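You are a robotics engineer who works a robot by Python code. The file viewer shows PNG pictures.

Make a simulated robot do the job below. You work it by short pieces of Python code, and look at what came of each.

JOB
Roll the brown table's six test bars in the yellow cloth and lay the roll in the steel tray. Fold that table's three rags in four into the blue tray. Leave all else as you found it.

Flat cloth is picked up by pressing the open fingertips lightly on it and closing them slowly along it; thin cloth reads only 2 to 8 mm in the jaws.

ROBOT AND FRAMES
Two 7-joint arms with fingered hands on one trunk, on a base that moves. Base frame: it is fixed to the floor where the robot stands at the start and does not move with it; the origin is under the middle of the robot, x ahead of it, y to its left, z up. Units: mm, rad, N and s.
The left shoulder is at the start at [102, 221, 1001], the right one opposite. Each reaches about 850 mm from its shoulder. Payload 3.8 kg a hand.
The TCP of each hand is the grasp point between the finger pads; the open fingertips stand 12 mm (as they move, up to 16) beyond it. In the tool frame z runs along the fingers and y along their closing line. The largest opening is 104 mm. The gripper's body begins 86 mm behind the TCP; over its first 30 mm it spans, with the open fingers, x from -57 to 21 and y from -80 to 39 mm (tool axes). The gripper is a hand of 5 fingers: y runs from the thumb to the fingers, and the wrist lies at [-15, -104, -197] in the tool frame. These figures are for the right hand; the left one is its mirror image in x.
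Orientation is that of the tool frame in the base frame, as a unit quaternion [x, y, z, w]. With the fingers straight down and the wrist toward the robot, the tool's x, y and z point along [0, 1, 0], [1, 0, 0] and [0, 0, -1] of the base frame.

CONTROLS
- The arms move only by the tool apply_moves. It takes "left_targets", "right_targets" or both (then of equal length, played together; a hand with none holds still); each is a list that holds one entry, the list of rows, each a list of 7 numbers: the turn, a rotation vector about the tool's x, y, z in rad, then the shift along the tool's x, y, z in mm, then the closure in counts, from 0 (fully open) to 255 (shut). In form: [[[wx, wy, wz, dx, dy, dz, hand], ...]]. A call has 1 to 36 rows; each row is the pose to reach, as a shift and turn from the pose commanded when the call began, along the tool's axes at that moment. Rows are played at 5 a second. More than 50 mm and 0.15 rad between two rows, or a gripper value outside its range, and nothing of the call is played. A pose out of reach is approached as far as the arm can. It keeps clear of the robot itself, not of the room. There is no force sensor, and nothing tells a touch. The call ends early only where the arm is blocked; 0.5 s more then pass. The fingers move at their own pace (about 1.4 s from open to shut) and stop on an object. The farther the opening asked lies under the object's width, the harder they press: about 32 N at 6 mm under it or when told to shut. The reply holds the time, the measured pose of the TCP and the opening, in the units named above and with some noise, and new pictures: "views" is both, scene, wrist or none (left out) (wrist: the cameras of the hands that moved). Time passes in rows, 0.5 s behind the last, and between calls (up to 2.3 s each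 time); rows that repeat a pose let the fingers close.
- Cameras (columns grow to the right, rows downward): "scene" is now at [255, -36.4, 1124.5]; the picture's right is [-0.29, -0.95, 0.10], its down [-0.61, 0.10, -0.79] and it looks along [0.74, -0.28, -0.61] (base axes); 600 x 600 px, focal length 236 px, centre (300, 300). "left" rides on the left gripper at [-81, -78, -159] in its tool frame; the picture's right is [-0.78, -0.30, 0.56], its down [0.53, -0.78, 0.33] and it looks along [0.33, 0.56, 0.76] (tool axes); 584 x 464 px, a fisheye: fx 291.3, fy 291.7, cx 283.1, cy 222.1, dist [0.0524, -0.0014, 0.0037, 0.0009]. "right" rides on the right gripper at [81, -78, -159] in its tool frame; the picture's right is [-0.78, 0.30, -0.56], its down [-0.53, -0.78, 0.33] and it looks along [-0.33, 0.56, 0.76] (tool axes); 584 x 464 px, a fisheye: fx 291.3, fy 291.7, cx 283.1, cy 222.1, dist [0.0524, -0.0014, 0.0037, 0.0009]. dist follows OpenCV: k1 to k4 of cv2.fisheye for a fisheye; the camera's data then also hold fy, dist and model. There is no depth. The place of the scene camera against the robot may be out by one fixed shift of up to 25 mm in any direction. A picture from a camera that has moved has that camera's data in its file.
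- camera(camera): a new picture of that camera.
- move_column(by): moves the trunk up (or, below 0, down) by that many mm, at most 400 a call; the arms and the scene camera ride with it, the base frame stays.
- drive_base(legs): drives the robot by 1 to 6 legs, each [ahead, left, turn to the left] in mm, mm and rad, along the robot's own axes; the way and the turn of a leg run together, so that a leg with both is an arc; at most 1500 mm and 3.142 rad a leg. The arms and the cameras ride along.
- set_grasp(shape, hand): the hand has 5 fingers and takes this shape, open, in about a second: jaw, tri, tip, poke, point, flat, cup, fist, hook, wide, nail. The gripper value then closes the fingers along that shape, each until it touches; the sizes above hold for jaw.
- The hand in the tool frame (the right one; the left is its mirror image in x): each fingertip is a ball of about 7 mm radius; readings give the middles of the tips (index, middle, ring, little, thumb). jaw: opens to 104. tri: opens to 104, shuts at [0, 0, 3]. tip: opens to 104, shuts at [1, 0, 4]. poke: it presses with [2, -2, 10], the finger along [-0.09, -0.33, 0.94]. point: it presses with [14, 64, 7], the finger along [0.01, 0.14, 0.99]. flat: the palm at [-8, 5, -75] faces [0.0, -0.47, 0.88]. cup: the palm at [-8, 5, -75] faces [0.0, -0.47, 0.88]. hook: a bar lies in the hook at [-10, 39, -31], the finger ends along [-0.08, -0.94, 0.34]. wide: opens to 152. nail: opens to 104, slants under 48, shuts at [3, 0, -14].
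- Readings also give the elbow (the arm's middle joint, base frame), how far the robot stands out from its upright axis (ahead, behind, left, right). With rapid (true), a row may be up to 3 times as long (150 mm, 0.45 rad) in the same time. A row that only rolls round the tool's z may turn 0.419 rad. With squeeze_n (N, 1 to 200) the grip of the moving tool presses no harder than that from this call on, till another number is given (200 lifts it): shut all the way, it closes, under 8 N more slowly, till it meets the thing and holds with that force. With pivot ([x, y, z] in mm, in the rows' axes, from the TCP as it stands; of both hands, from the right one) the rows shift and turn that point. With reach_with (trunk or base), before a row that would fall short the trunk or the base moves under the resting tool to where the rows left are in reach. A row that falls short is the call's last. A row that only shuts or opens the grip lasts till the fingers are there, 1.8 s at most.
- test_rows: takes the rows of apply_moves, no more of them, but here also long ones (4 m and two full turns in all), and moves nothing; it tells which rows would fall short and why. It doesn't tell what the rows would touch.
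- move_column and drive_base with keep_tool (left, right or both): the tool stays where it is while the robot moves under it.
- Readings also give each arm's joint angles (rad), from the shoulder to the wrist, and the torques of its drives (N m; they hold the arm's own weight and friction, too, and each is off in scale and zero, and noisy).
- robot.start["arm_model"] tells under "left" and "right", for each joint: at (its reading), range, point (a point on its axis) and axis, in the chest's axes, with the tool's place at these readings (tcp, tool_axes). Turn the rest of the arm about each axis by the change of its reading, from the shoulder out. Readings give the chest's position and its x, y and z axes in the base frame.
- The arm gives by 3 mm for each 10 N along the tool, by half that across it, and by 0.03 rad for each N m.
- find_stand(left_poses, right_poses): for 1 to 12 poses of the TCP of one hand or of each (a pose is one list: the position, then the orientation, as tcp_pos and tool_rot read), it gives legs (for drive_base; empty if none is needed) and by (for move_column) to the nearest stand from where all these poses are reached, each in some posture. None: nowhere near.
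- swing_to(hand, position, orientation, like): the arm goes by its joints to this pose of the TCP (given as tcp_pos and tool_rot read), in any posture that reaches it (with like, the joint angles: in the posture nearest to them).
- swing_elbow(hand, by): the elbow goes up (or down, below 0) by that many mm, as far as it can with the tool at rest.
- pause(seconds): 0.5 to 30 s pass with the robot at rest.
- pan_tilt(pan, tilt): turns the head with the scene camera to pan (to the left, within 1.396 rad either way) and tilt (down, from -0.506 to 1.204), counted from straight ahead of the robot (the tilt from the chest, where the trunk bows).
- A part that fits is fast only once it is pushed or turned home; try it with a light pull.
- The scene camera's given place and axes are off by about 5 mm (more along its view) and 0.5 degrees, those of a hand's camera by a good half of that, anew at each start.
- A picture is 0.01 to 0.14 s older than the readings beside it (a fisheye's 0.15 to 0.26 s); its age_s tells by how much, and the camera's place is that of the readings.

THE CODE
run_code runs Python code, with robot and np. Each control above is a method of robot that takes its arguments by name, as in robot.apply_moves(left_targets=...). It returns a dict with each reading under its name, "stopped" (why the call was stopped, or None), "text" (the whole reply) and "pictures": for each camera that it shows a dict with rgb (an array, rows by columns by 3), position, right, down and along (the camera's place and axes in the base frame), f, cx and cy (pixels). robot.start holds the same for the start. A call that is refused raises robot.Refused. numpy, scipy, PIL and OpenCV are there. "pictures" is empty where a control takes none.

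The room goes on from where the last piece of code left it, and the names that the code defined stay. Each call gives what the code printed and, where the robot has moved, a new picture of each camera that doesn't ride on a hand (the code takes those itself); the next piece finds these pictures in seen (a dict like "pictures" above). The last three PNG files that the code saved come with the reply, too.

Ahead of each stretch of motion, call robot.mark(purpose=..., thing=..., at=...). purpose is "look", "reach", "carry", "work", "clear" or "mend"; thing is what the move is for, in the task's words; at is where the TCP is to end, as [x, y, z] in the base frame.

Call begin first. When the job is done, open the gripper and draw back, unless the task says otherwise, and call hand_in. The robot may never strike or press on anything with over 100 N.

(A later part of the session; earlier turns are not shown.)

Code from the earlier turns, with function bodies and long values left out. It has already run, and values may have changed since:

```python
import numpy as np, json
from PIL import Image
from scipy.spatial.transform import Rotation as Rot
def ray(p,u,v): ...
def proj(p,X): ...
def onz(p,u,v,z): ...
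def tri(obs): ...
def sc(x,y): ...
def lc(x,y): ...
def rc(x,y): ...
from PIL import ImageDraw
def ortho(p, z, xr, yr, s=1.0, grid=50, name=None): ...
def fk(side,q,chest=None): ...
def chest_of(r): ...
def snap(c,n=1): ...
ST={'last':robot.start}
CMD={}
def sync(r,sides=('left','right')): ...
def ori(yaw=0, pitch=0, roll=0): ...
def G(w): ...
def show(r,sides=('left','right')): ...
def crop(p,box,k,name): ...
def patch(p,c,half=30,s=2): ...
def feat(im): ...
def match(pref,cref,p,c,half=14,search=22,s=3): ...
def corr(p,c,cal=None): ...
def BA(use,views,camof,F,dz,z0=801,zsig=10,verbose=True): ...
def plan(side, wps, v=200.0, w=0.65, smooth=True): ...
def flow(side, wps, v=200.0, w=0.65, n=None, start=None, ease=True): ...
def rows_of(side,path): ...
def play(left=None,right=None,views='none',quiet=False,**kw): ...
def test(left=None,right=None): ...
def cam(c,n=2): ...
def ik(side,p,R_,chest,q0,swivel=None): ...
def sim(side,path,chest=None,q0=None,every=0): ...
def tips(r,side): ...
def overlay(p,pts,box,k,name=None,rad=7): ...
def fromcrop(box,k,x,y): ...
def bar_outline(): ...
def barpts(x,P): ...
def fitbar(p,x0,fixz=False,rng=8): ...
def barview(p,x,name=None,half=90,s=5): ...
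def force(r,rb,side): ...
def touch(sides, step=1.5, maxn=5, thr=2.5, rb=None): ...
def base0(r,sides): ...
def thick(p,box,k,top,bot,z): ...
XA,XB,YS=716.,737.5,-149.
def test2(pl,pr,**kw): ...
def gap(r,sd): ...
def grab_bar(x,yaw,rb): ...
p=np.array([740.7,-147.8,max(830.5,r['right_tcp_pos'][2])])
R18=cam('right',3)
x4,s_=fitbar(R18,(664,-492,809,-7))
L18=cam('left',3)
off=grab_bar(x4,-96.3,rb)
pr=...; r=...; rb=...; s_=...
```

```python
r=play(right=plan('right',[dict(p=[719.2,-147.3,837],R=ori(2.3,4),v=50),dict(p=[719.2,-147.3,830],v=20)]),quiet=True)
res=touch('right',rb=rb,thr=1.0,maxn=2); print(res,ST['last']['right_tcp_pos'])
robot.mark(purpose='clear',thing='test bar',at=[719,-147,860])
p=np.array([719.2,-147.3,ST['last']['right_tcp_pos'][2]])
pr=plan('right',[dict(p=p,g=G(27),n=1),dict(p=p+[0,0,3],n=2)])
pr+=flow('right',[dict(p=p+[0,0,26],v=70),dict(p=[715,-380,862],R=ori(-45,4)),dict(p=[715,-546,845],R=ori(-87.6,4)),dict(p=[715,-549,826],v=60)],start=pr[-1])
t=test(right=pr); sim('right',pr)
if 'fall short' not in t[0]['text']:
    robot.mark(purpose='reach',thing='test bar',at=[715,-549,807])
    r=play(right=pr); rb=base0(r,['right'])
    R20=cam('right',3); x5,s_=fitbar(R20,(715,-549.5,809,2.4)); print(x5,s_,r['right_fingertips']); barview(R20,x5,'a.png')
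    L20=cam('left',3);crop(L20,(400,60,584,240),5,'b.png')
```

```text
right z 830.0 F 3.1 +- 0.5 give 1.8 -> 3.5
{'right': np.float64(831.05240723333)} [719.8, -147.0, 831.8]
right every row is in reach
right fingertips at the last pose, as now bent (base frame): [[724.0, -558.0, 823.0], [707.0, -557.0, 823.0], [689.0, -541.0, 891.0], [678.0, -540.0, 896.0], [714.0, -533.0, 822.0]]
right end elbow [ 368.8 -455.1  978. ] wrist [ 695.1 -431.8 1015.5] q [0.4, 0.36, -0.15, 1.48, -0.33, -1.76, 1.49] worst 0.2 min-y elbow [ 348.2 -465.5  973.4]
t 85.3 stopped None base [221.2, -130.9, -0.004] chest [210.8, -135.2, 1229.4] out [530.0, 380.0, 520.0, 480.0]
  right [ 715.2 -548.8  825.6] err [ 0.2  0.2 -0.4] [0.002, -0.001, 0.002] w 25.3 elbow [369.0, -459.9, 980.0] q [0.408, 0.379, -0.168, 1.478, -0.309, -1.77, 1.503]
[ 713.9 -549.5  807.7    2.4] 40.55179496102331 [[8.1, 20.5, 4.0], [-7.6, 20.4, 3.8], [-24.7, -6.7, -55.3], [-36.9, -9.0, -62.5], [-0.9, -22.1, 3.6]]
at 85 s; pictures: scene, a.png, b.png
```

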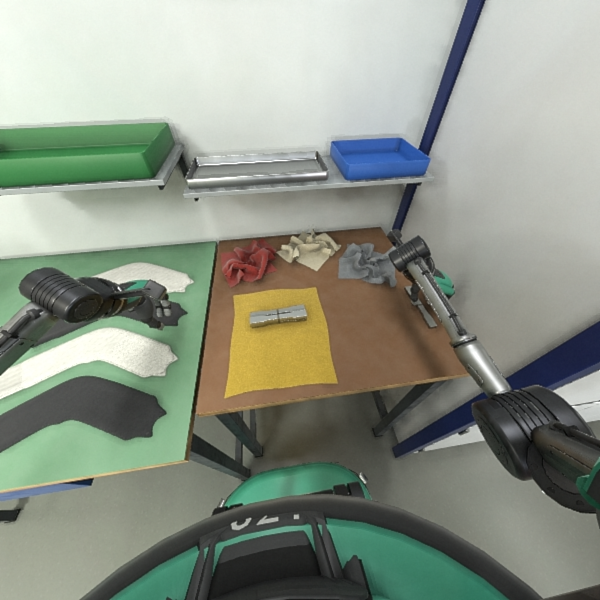

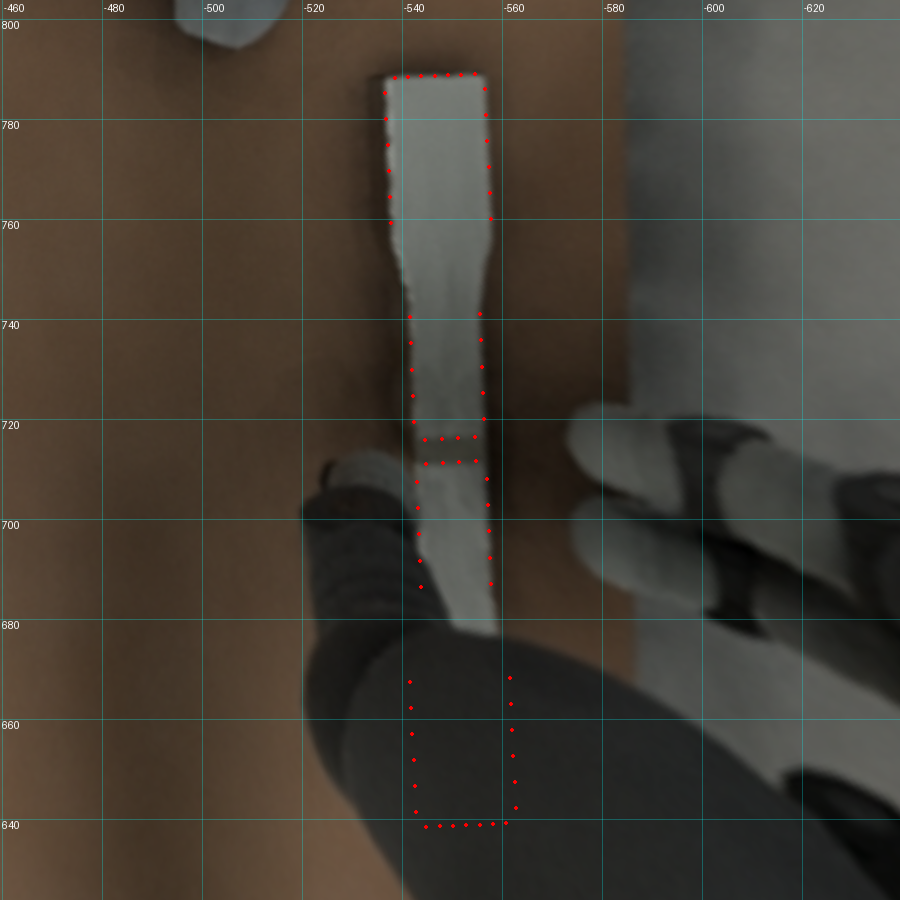

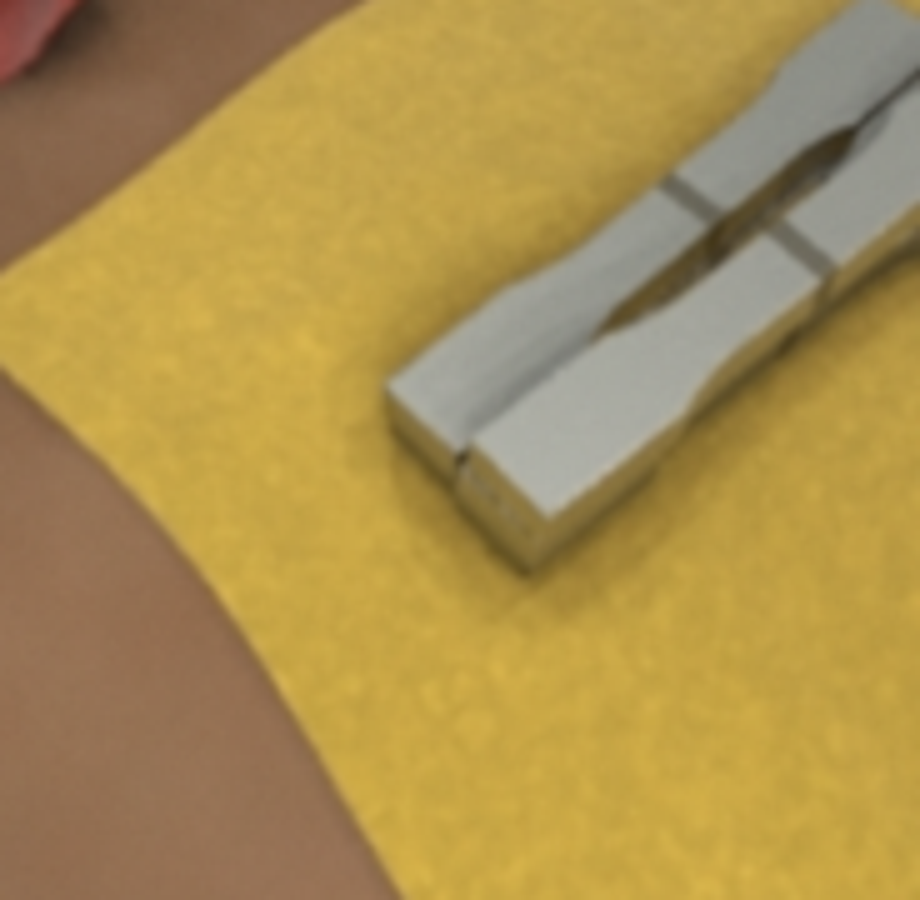

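```python
x5[2]=809.6
off=grab_bar(x5,-87.6,rb)
if off is not None:
    pr=flow('right',[dict(p=[725,-400,868],R=ori(-50,4)),dict(p=[745-off,YS-8,875],R=ori(2,4)),dict(p=[745-off,-147.8,860],v=60)])
    r=play(right=pr); print(r['right_fingertips']); rb=base0(r,['right'])
    L21=cam('left',3);R21=cam('right',3)
    xr,s_=fitbar(R21,(*(np.array(r['right_tcp_pos'])+[off,0,0]),92),rng=3); print('right held',xr,xr[:3]-r['right_tcp_pos'],s_)
    xa,s_=fitbar(R21,(717,-147.5,831,92),rng=3); print('A3',xa,s_)
    barview(R21,xa,'a.png');crop(L21,(400,60,584,240),5,'b.png')
```

```text
right z 806.0 F 4.4 +- 0.5 give 4.0 -> 5.7
{'right': np.float64(807.7247763645129)} [714.4, -549.1, 809.6]
11.0 [[8.7, 7.9, 4.2], [-9.0, 9.3, 3.5], [-24.4, -7.5, -61.2], [-36.0, -7.9, -66.1], [-0.1, -16.4, 2.8]]
11.0 [[8.7, 7.9, 4.2], [-9.0, 9.3, 3.5], [-25.2, -4.6, -64.4], [-37.4, -5.9, -69.6], [-0.1, -16.4, 2.8]]
t 92.6 stopped None base [221.2, -130.9, -0.004] chest [210.8, -135.0, 1228.9] out [580.0, 380.0, 520.0, 360.0]
  right [ 748.4 -147.2  860.2] err [-0.5  0.6  0.2] [0.002, 0.002, -0.0] w 7.6 elbow [401.9, -391.9, 978.0] q [0.543, 0.192, -0.771, 1.67, -0.012, -1.349, 0.766]
[[8.7, 7.9, 4.2], [-9.0, 9.3, 3.5], [-25.2, -4.6, -64.4], [-37.4, -5.9, -69.6], [0.1, -15.2, 2.8]]
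right held [ 745.  -147.5  860.8   94.8] [-3.4 -0.3  0.6] 32.841831738982684
A3 [ 714.6 -147.2  832.5   91.9] 60.670335607445914
at 93 s; pictures: scene, a.png, b.png
```

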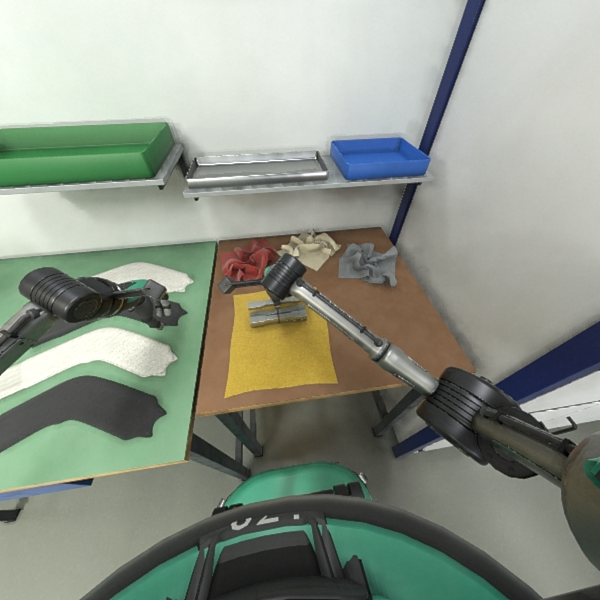

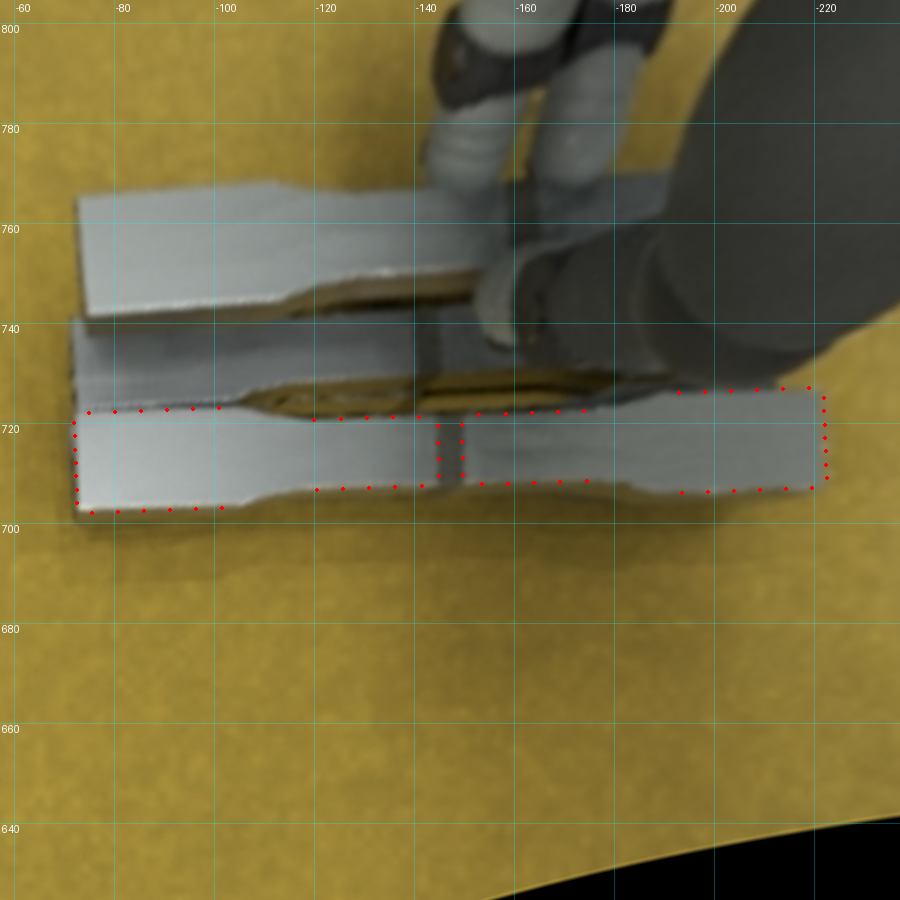

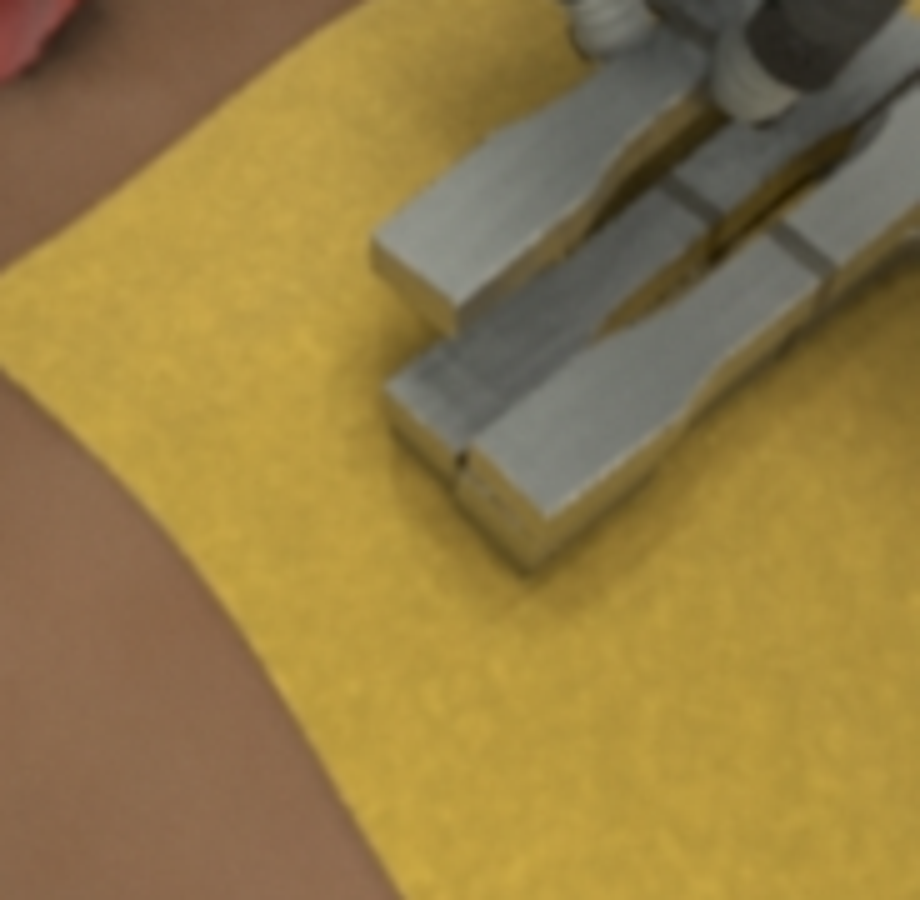

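```python
r=play(right=plan('right',[dict(p=[741.8,-147.3,848],R=ori(-0.3,2),v=50),dict(p=[741.8,-147.3,840.5],v=25)]),quiet=True); print(force(r,rb,'right'),r['right_tcp_pos'])
p=np.array([741.8,-147.3,max(840.5,r['right_tcp_pos'][2])])
robot.mark(purpose='clear',thing='test bar',at=[742,-147,868])
pr=plan('right',[dict(p=p+[0,0,1.0],g=G(26),n=1),dict(p=p+[0,0,3],n=2)])
pr+=flow('right',[dict(p=p+[0,0,26],v=70),dict(p=[795,-240,868],R=ori(45,1),g=G(30)),dict(p=[822,-247,828],R=ori(74,1),v=100)],start=pr[-1])
pl=flow('left',[dict(t=1.4),dict(p=[790,-20,870],R=ori(-45,1),g=G(30)),dict(p=[825,-50,828],R=ori(-74,1),v=100)])
sim('right',pr);sim('left',pl)
if test2(pl,pr):
    robot.mark(purpose='reach',thing='yellow cloth',at=[822,-247,812])
    r=play(pl,pr); rb=base0(r,['left','right']); print(r['left_fingertips'],r['right_fingertips'])
    L22=cam('left',3);R22=cam('right',3)
    crop(L22,(0,0,584,464),2,'a.png');crop(R22,(0,0,584,464),2,'b.png')
    A=np.hstack([np.array(ortho(L22,801,(660,900),(-180,20),3.5,20)),np.array(ortho(R22,802,(660,900),(-320,-120),3.5,20))])
    Image.fromarray(A).save('c.png')
```

```text
(0.23791027521671054, 0.5620209400496847) [742.3, -146.9, 840.9]
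right end elbow [ 487.8 -423.5 1068.4] wrist [ 806.6 -354.8 1023.4] q [0.97, 0.3, -0.75, 0.82, 1.34, -1.18, -1.16] worst 0.1 min-y elbow [ 428.9 -478.4 1028.8]
left end elbow [ 493.7  137.5 1070.6] wrist [ 809.7   57.8 1023.4] q [0.99, 0.25, -0.76, 0.78, 1.32, -1.16, -1.13] worst 0.1 min-y elbow [ 493.7  137.5 1070.6]
17 every row is in reach
t 97.6 stopped None base [221.2, -130.9, -0.004] chest [210.5, -134.8, 1229.1] out [670.0, 380.0, 350.0, 360.0]
  left [824.5 -50.3 827.9] err [-0.5 -0.3 -0.1] [-0.001, 0.003, 0.004] w 28.1 elbow [491.8, 137.1, 1068.0] q [0.979, 0.244, -0.738, 0.796, 1.293, -1.168, -1.136]
  right [ 822.2 -246.4  827.9] err [ 0.2  0.6 -0.1] [-0.0, 0.004, 0.002] w 27.6 elbow [487.0, -421.1, 1067.0] q [0.963, 0.288, -0.71, 0.813, 1.306, -1.197, -1.162]
[[-8.7, 22.5, 4.4], [8.8, 22.5, 4.2], [24.6, -6.9, -55.0], [37.2, -8.3, -61.5], [1.6, -22.9, 3.4]] [[8.8, 22.1, 3.7], [-7.6, 22.4, 4.3], [-24.7, -6.8, -56.0], [-38.0, -7.7, -61.7], [-0.4, -23.2, 2.6]]
at 98 s; pictures: scene, a.png, b.png, c.png
```

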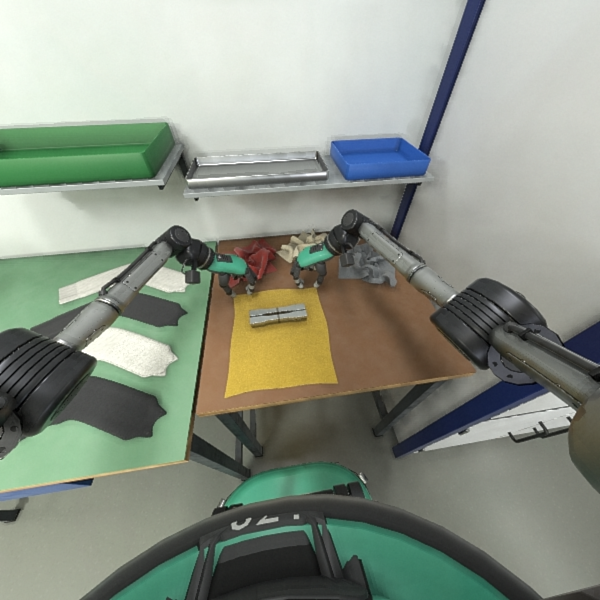

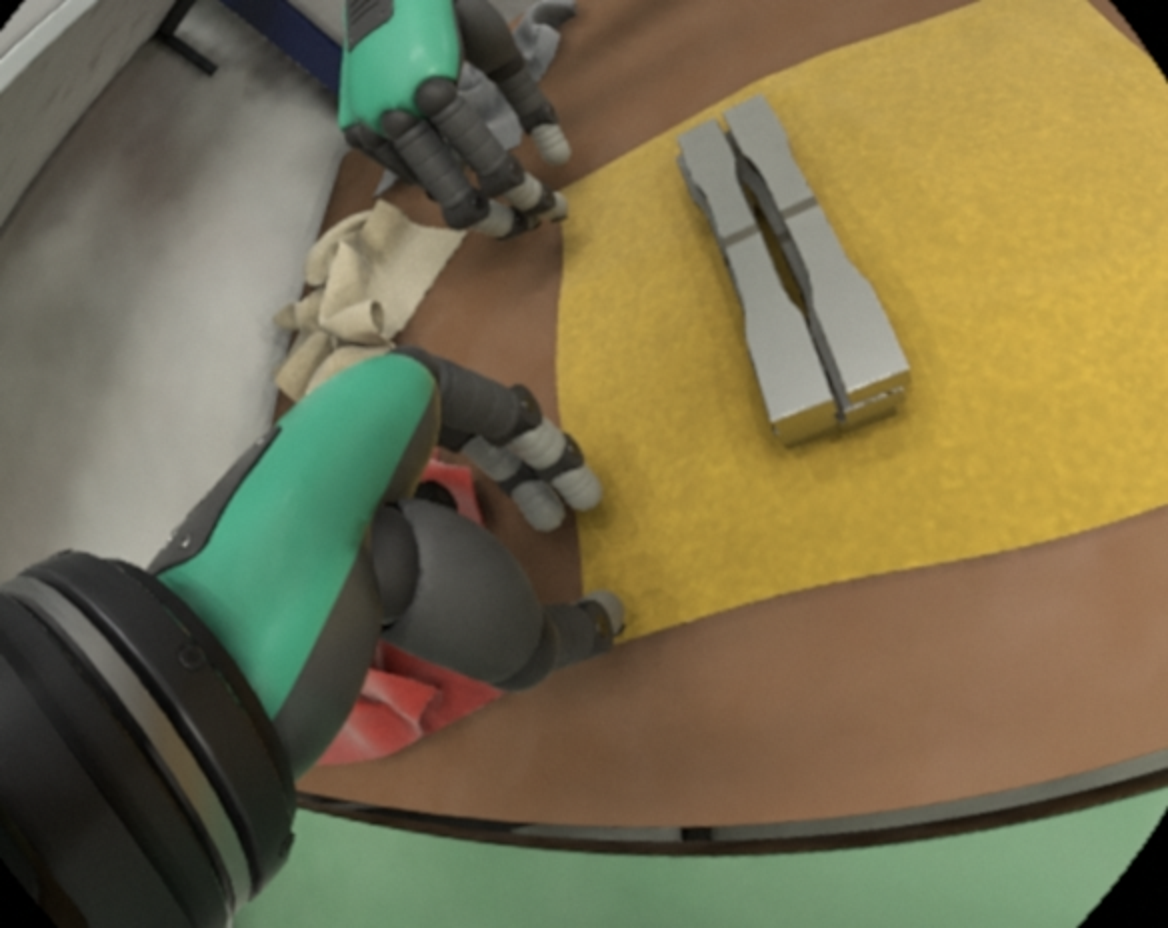

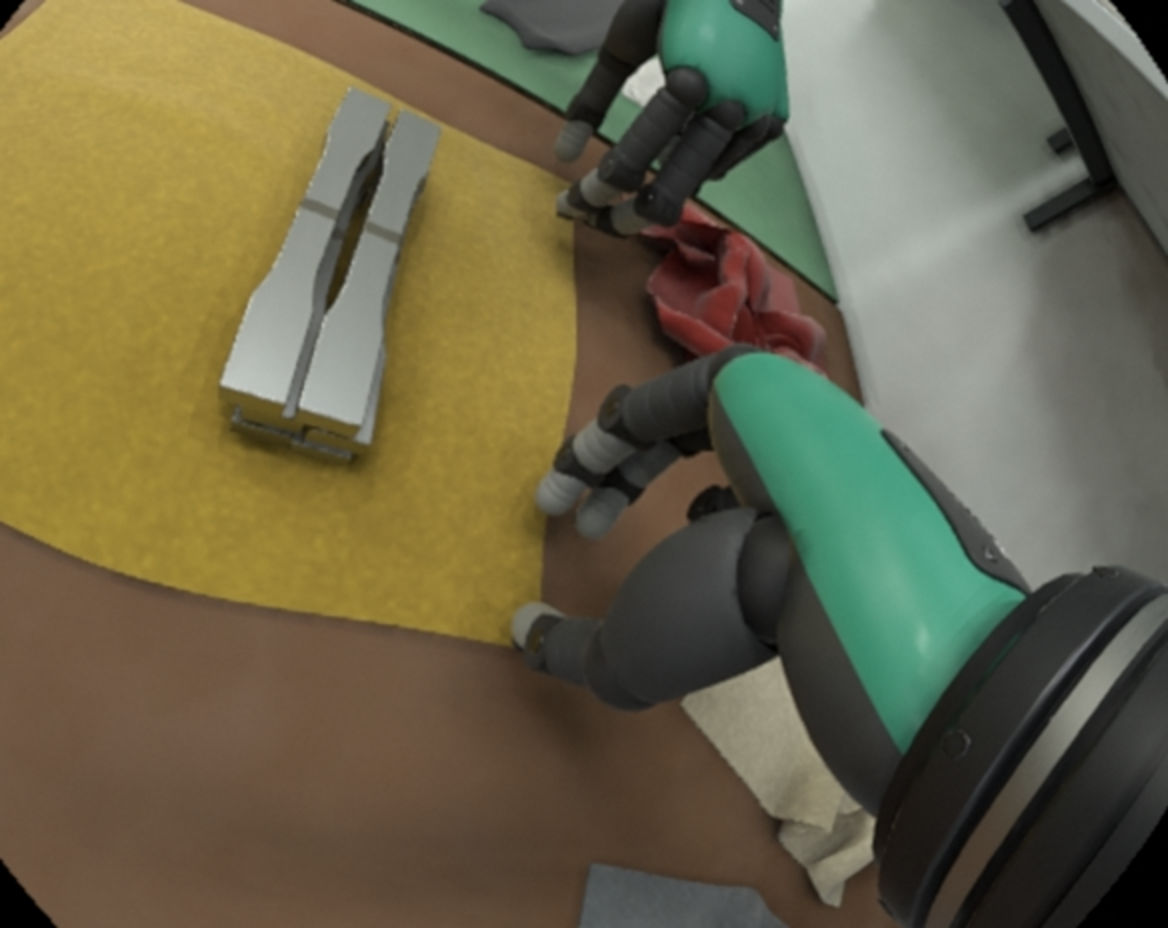

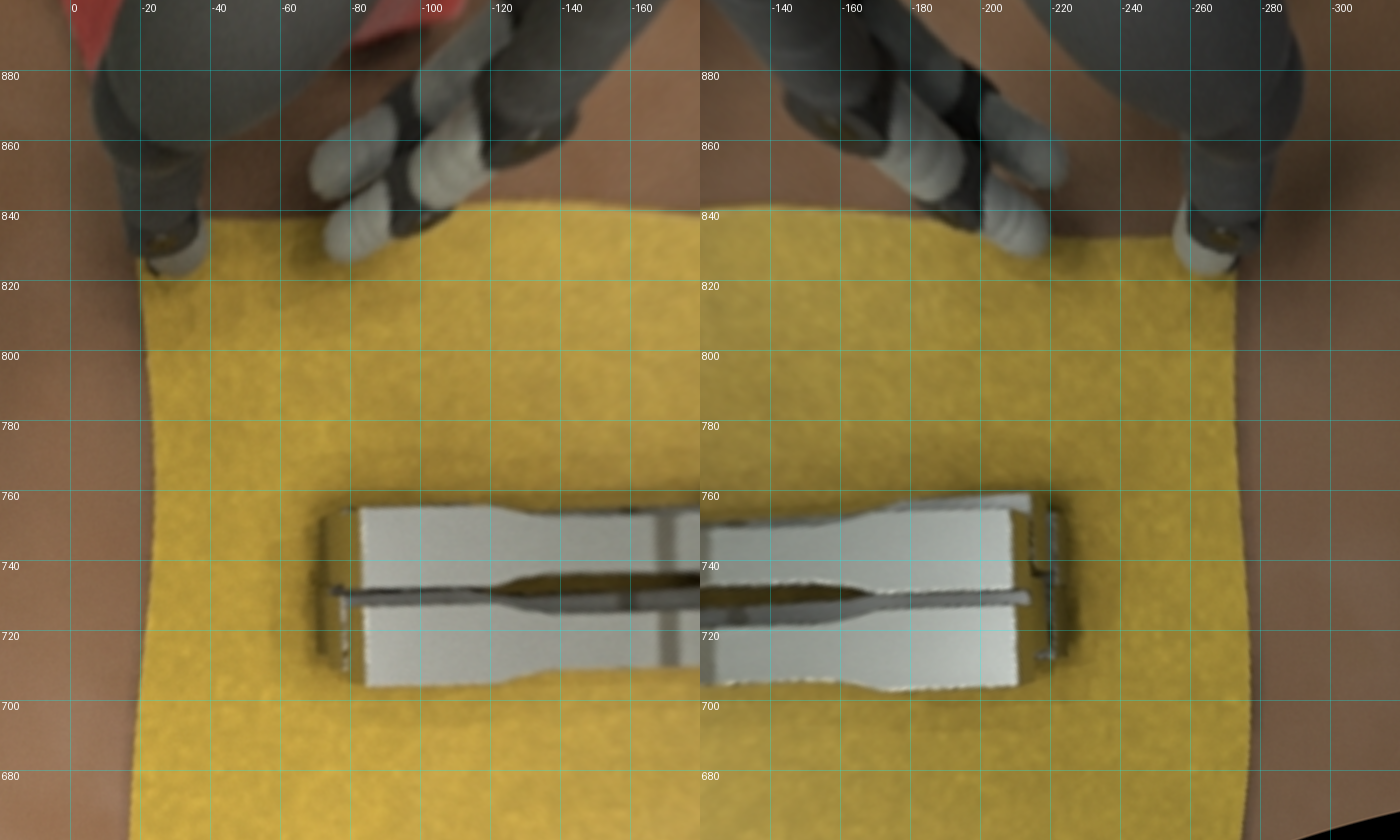

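```python
pl=plan('left',[dict(p=[826,-49,818],v=50),dict(p=[826,-49,811],v=25)])
pr=plan('right',[dict(p=[820.5,-243,818],v=50),dict(p=[820.5,-243,809.5],v=25)])
r=play(pl,pr,quiet=True); res=touch(['left','right'],rb=rb,thr=2.5); r=ST['last']; print(res,r['left_tcp_pos'],r['right_tcp_pos'])
def pinch_path(sd,shift=0,n=7,hold=2):
    p,R_,g=CMD[sd]; d=R_.apply([0,1,0]); d[2]=0
    return plan(sd,[dict(p=p+d*shift,g=255,n=n,hold=hold)])
robot.mark(purpose='work',thing='yellow cloth',at=[822,-235,811])
r=play(pinch_path('left',9),pinch_path('right',9),squeeze_n=20); print(r['left_fingertips'],r['right_fingertips'],force(r,rb,'left'),force(r,rb,'right'))
L23=cam('left',2);R23=cam('right',2)
crop(L23,(130,30,480,380),3,'a.png');crop(R23,(100,30,450,380),3,'b.png')
```

```text
left z 811.0 F 1.5 +- 0.6 give 1.0 -> 1.8
   right z 809.5 F 0.2 +- 0.6 give 0.3 -> 0.4
   left z 809.5 F 3.2 +- 0.6 give 2.1 -> 3.8
   right z 808.0 F 0.9 +- 0.6 give 1.3 -> 1.5
   right z 806.5 F 3.2 +- 0.6 give 2.6 -> 4.0
{'left': np.float64(810.630271906123), 'right': np.float64(807.712886660101)} [826.4, -48.8, 811.4] [820.7, -242.4, 809.0]
t 102.0 stopped None base [221.2, -130.9, -0.004] chest [210.3, -135.1, 1229.3] out [670.0, 380.0, 350.0, 360.0]
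  left [829.1 -57.7 810.2] err [ 0.6 -0.   0.7] [-0.003, 0.003, 0.002] w 2.3 elbow [498.0, 119.1, 1072.0] q [1.002, 0.183, -0.733, 0.667, 1.295, -1.129, -1.204]
  right [ 822.8 -234.1  807.9] err [-0.2  0.2  1.4] [-0.002, 0.003, 0.002] w 3.0 elbow [490.9, -405.1, 1066.0] q [0.969, 0.232, -0.712, 0.723, 1.297, -1.155, -1.21]
[[-9.8, 6.4, 2.9], [9.7, 0.1, -0.1], [25.6, -4.0, -65.8], [37.0, -5.1, -70.7], [-0.7, 2.8, -2.1]] [[8.6, 7.7, 3.7], [-8.7, 5.1, 2.3], [-24.2, -4.1, -66.3], [-37.5, -5.9, -71.0], [2.1, -1.8, 0.4]] (2.652490423671505, 0.5609781762349474) (2.8128315024470334, 0.5599758313437592)
at 102 s; pictures: scene, a.png, b.png
```

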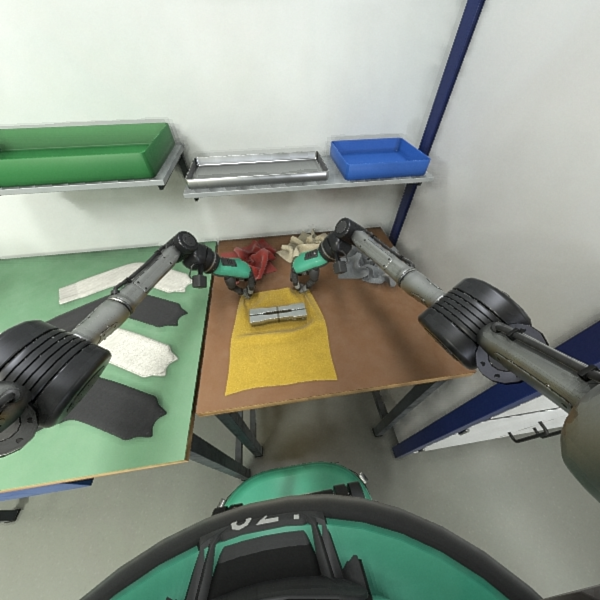

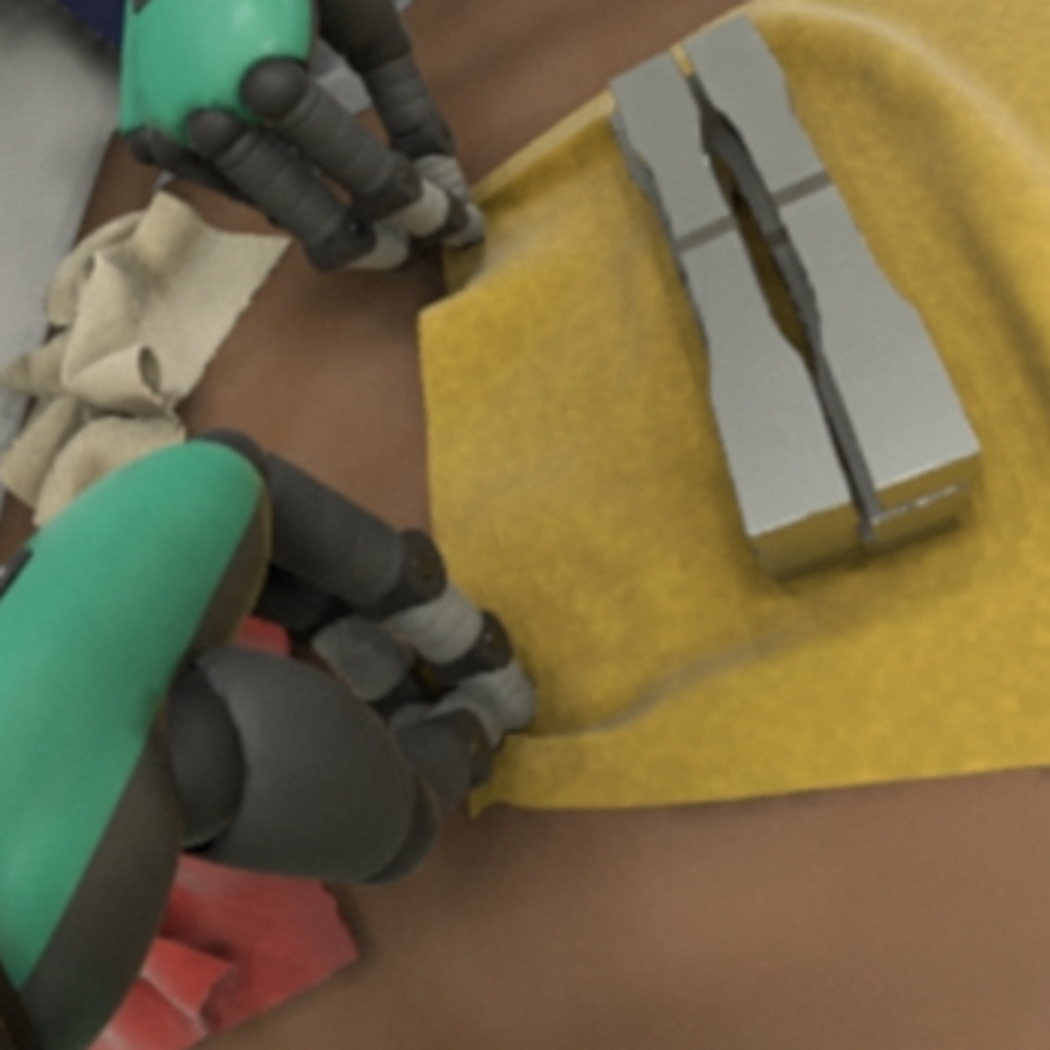

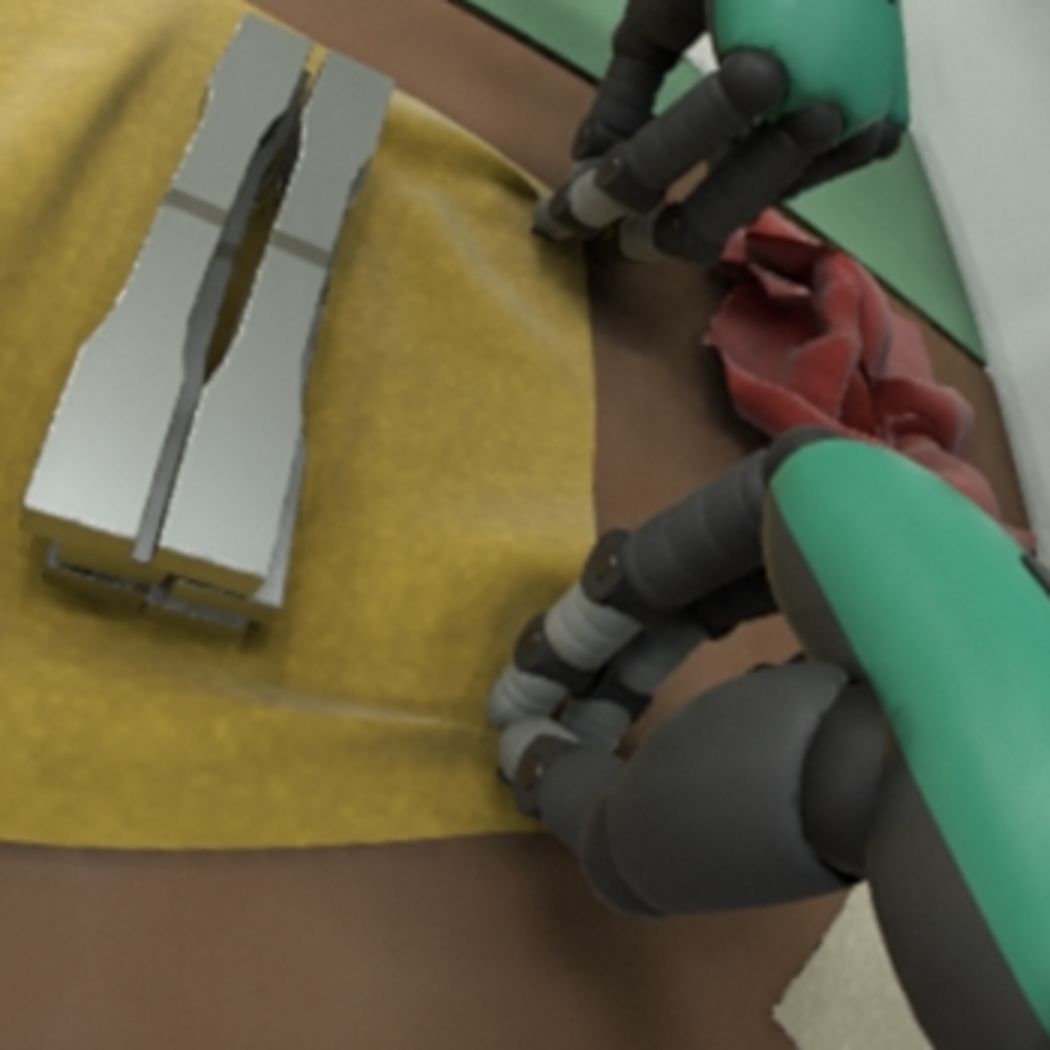

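```python
def tilt(R_,deg): # lean the hand about the base y axis; >0: fingers point ahead
    return Rot.from_euler('y',-deg,degrees=True)*R_
RL,RR=ori(-74,1),ori(74,1)
robot.mark(purpose='work',thing='yellow cloth',at=[800,-238,852])
pl=flow('left',[dict(p=[825,-57,825],v=40),dict(p=[805,-54,853],R=tilt(RL,8),v=60)])
pr=flow('right',[dict(p=[819,-235,823],v=40),dict(p=[801,-238,851],R=tilt(RR,8),v=60)])
r=play(pl,pr); print(r['left_fingertips'],r['right_fingertips'])
L24=cam('left',2);R24=cam('right',2)
crop(L24,(130,30,480,380),3,'a.png');crop(R24,(100,30,450,380),3,'b.png')
```

```text
t 103.6 stopped None base [221.1, -130.9, -0.004] chest [209.9, -135.0, 1229.5] out [640.0, 380.0, 400.0, 410.0]
  left [804.3 -53.3 853.5] err [-0.7  0.7  0.5] [-0.001, -0.001, -0.002] w 0.0 elbow [459.2, 184.1, 1046.0] q [0.843, 0.414, -0.759, 1.213, 1.237, -1.084, -0.974]
  right [ 800.4 -238.   852.1] err [-0.6  0.   1.1] [-0.004, -0.005, -0.0] w 0.0 elbow [451.0, -467.1, 1044.0] q [0.817, 0.456, -0.735, 1.237, 1.26, -1.093, -1.007]
[[-8.9, 5.3, 4.3], [8.1, 0.2, -0.1], [25.6, -4.0, -65.8], [37.0, -5.1, -70.7], [-1.0, 3.4, -1.1]] [[9.8, 3.8, 3.1], [-9.4, 1.1, 0.2], [-24.2, -4.1, -66.3], [-37.5, -5.9, -71.0], [0.8, 3.8, -2.7]]
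at 104 s; pictures: scene, a.png, b.png
```

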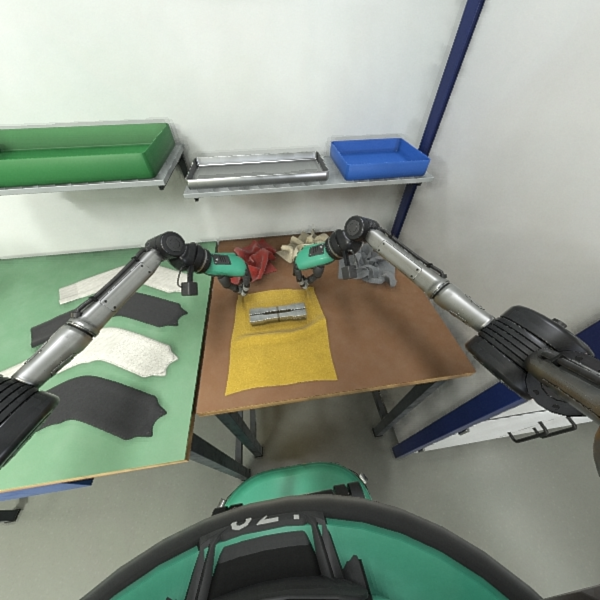

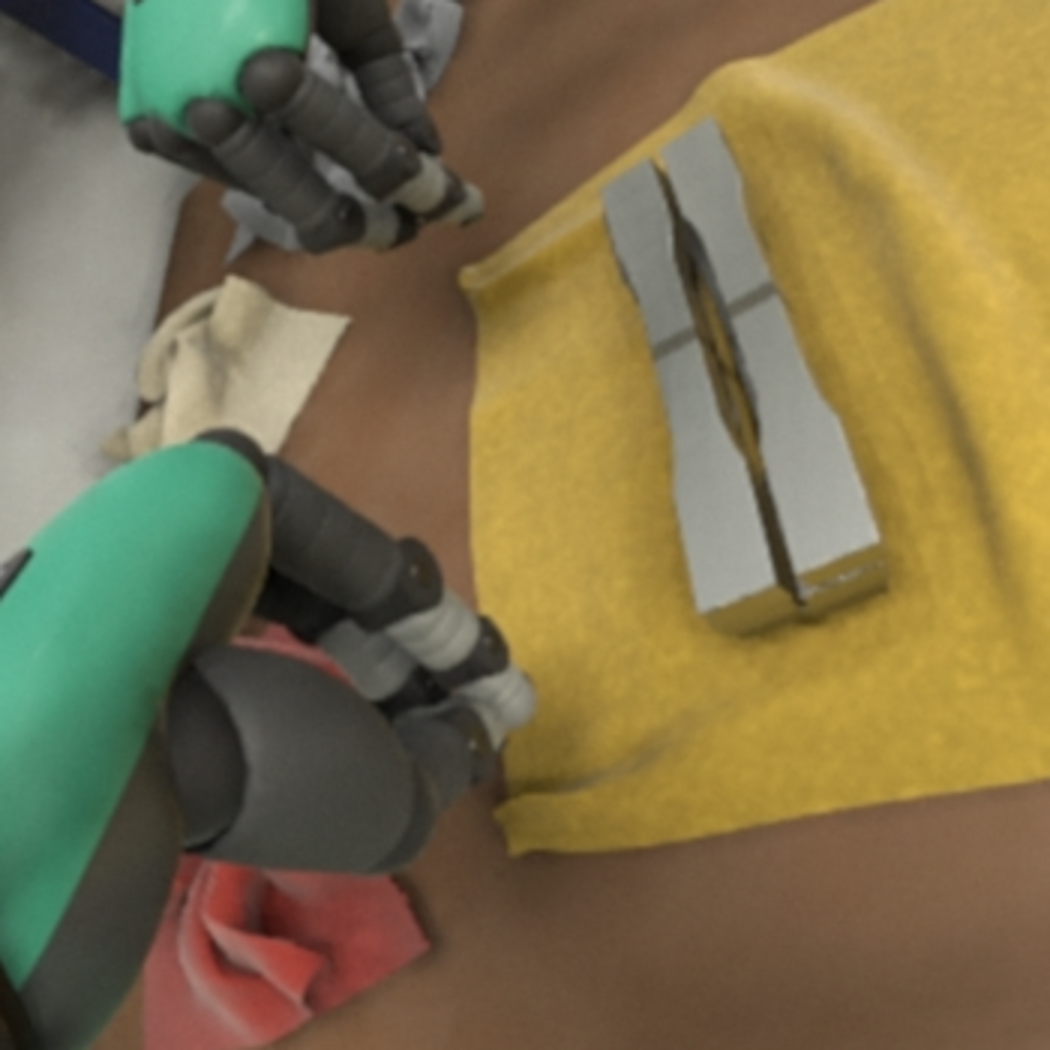

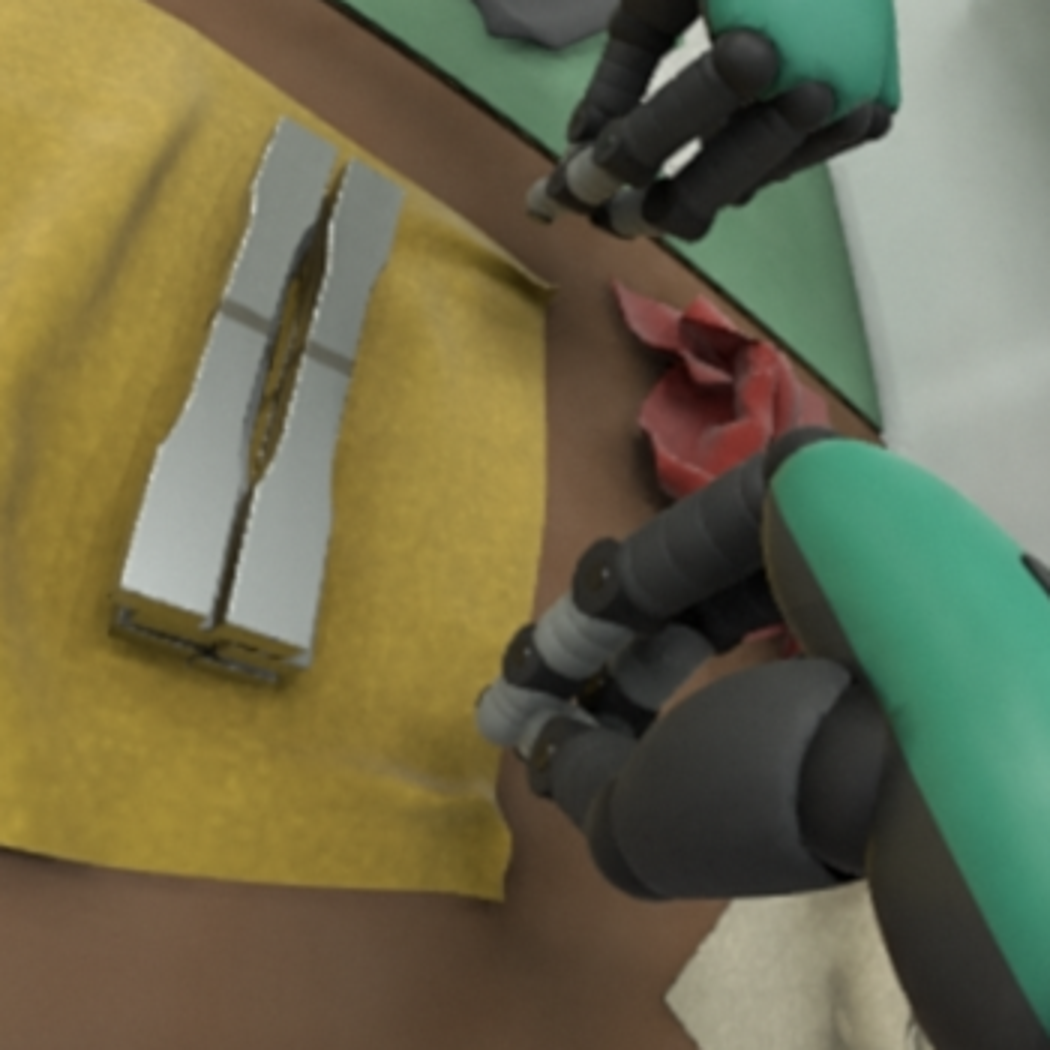

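```python
robot.mark(purpose='mend',thing='yellow cloth',at=[822,-228,826])
r=robot.set_grasp(shape='jaw',hand='left'); r=robot.set_grasp(shape='tip',hand='right'); ST['last']=r
CMD['left'][2]=0;CMD['right'][2]=0
print(r['left_fingertips'],r['right_fingertips'])
RL,RR=ori(-76,0),ori(76,0)
pl=flow('left',[dict(p=[824,-66,830],R=RL,g=G(56),t=0.8)]); pr=flow('right',[dict(p=[820,-228,828],R=RR,g=G(56),t=0.8)])
r=play(pl,pr); rb=base0(r,['left','right']); print(r['left_fingertips'],r['right_fingertips'])
def orthot(p,z,xr,yr,s,pts=(),grid=20):
    I=ortho(p,z,xr,yr,s,grid); d=ImageDraw.Draw(I)
    for X in pts:
        u=(yr[1]-X[1])*s; v=(xr[1]-X[0])*s; d.ellipse([u-7*s,v-7*s,u+7*s,v+7*s],outline=(255,0,0))
    return np.array(I)
L25=cam('left',3);R25=cam('right',3)
Image.fromarray(np.hstack([orthot(L25,801,(660,900),(-180,20),3.5,tips(r,'left')[[0,1,4]]),orthot(R25,801,(660,900),(-320,-120),3.5,tips(r,'right')[[0,4]])])).save('c.png')
crop(L25,(130,30,480,380),3,'a.png');crop(R25,(100,30,450,380),3,'b.png')
```

```text
[[-6.0, 57.9, 2.7], [11.5, 59.7, 3.3], [28.1, 59.7, 0.1], [43.1, 56.9, -19.1], [0.4, -60.2, 2.3]] [[1.5, 53.4, 3.2], [-9.0, -3.9, -46.6], [-25.9, -7.0, -56.4], [-35.9, -8.6, -63.3], [-0.3, -56.2, 3.1]]
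t 107.0 stopped None base [221.2, -130.9, -0.004] chest [210.5, -135.0, 1229.5] out [670.0, 380.0, 350.0, 360.0]
  left [824.1 -66.1 830.6] err [ 0.1 -0.1  0.6] [-0.002, -0.002, -0.002] w 55.1 elbow [498.9, 124.9, 1076.0] q [1.016, 0.206, -0.777, 0.749, 1.3, -1.175, -1.141]
  right [ 819.8 -227.5  828.3] err [-0.2  0.5  0.3] [-0.002, 0.0, -0.004] w 59.3 elbow [492.0, -411.0, 1071.0] q [0.99, 0.257, -0.763, 0.796, 1.314, -1.194, -1.162]
[[-6.2, 34.4, 3.7], [10.5, 36.8, 3.9], [26.7, 36.1, 0.3], [42.3, 36.0, -12.1], [-0.8, -33.9, 3.1]] [[0.1, 34.6, 3.6], [-9.0, -3.9, -46.6], [-25.3, -6.2, -54.7], [-36.2, -7.6, -61.0], [0.2, -38.1, 3.4]]
at 107 s; pictures: scene, c.png, a.png, b.png
```

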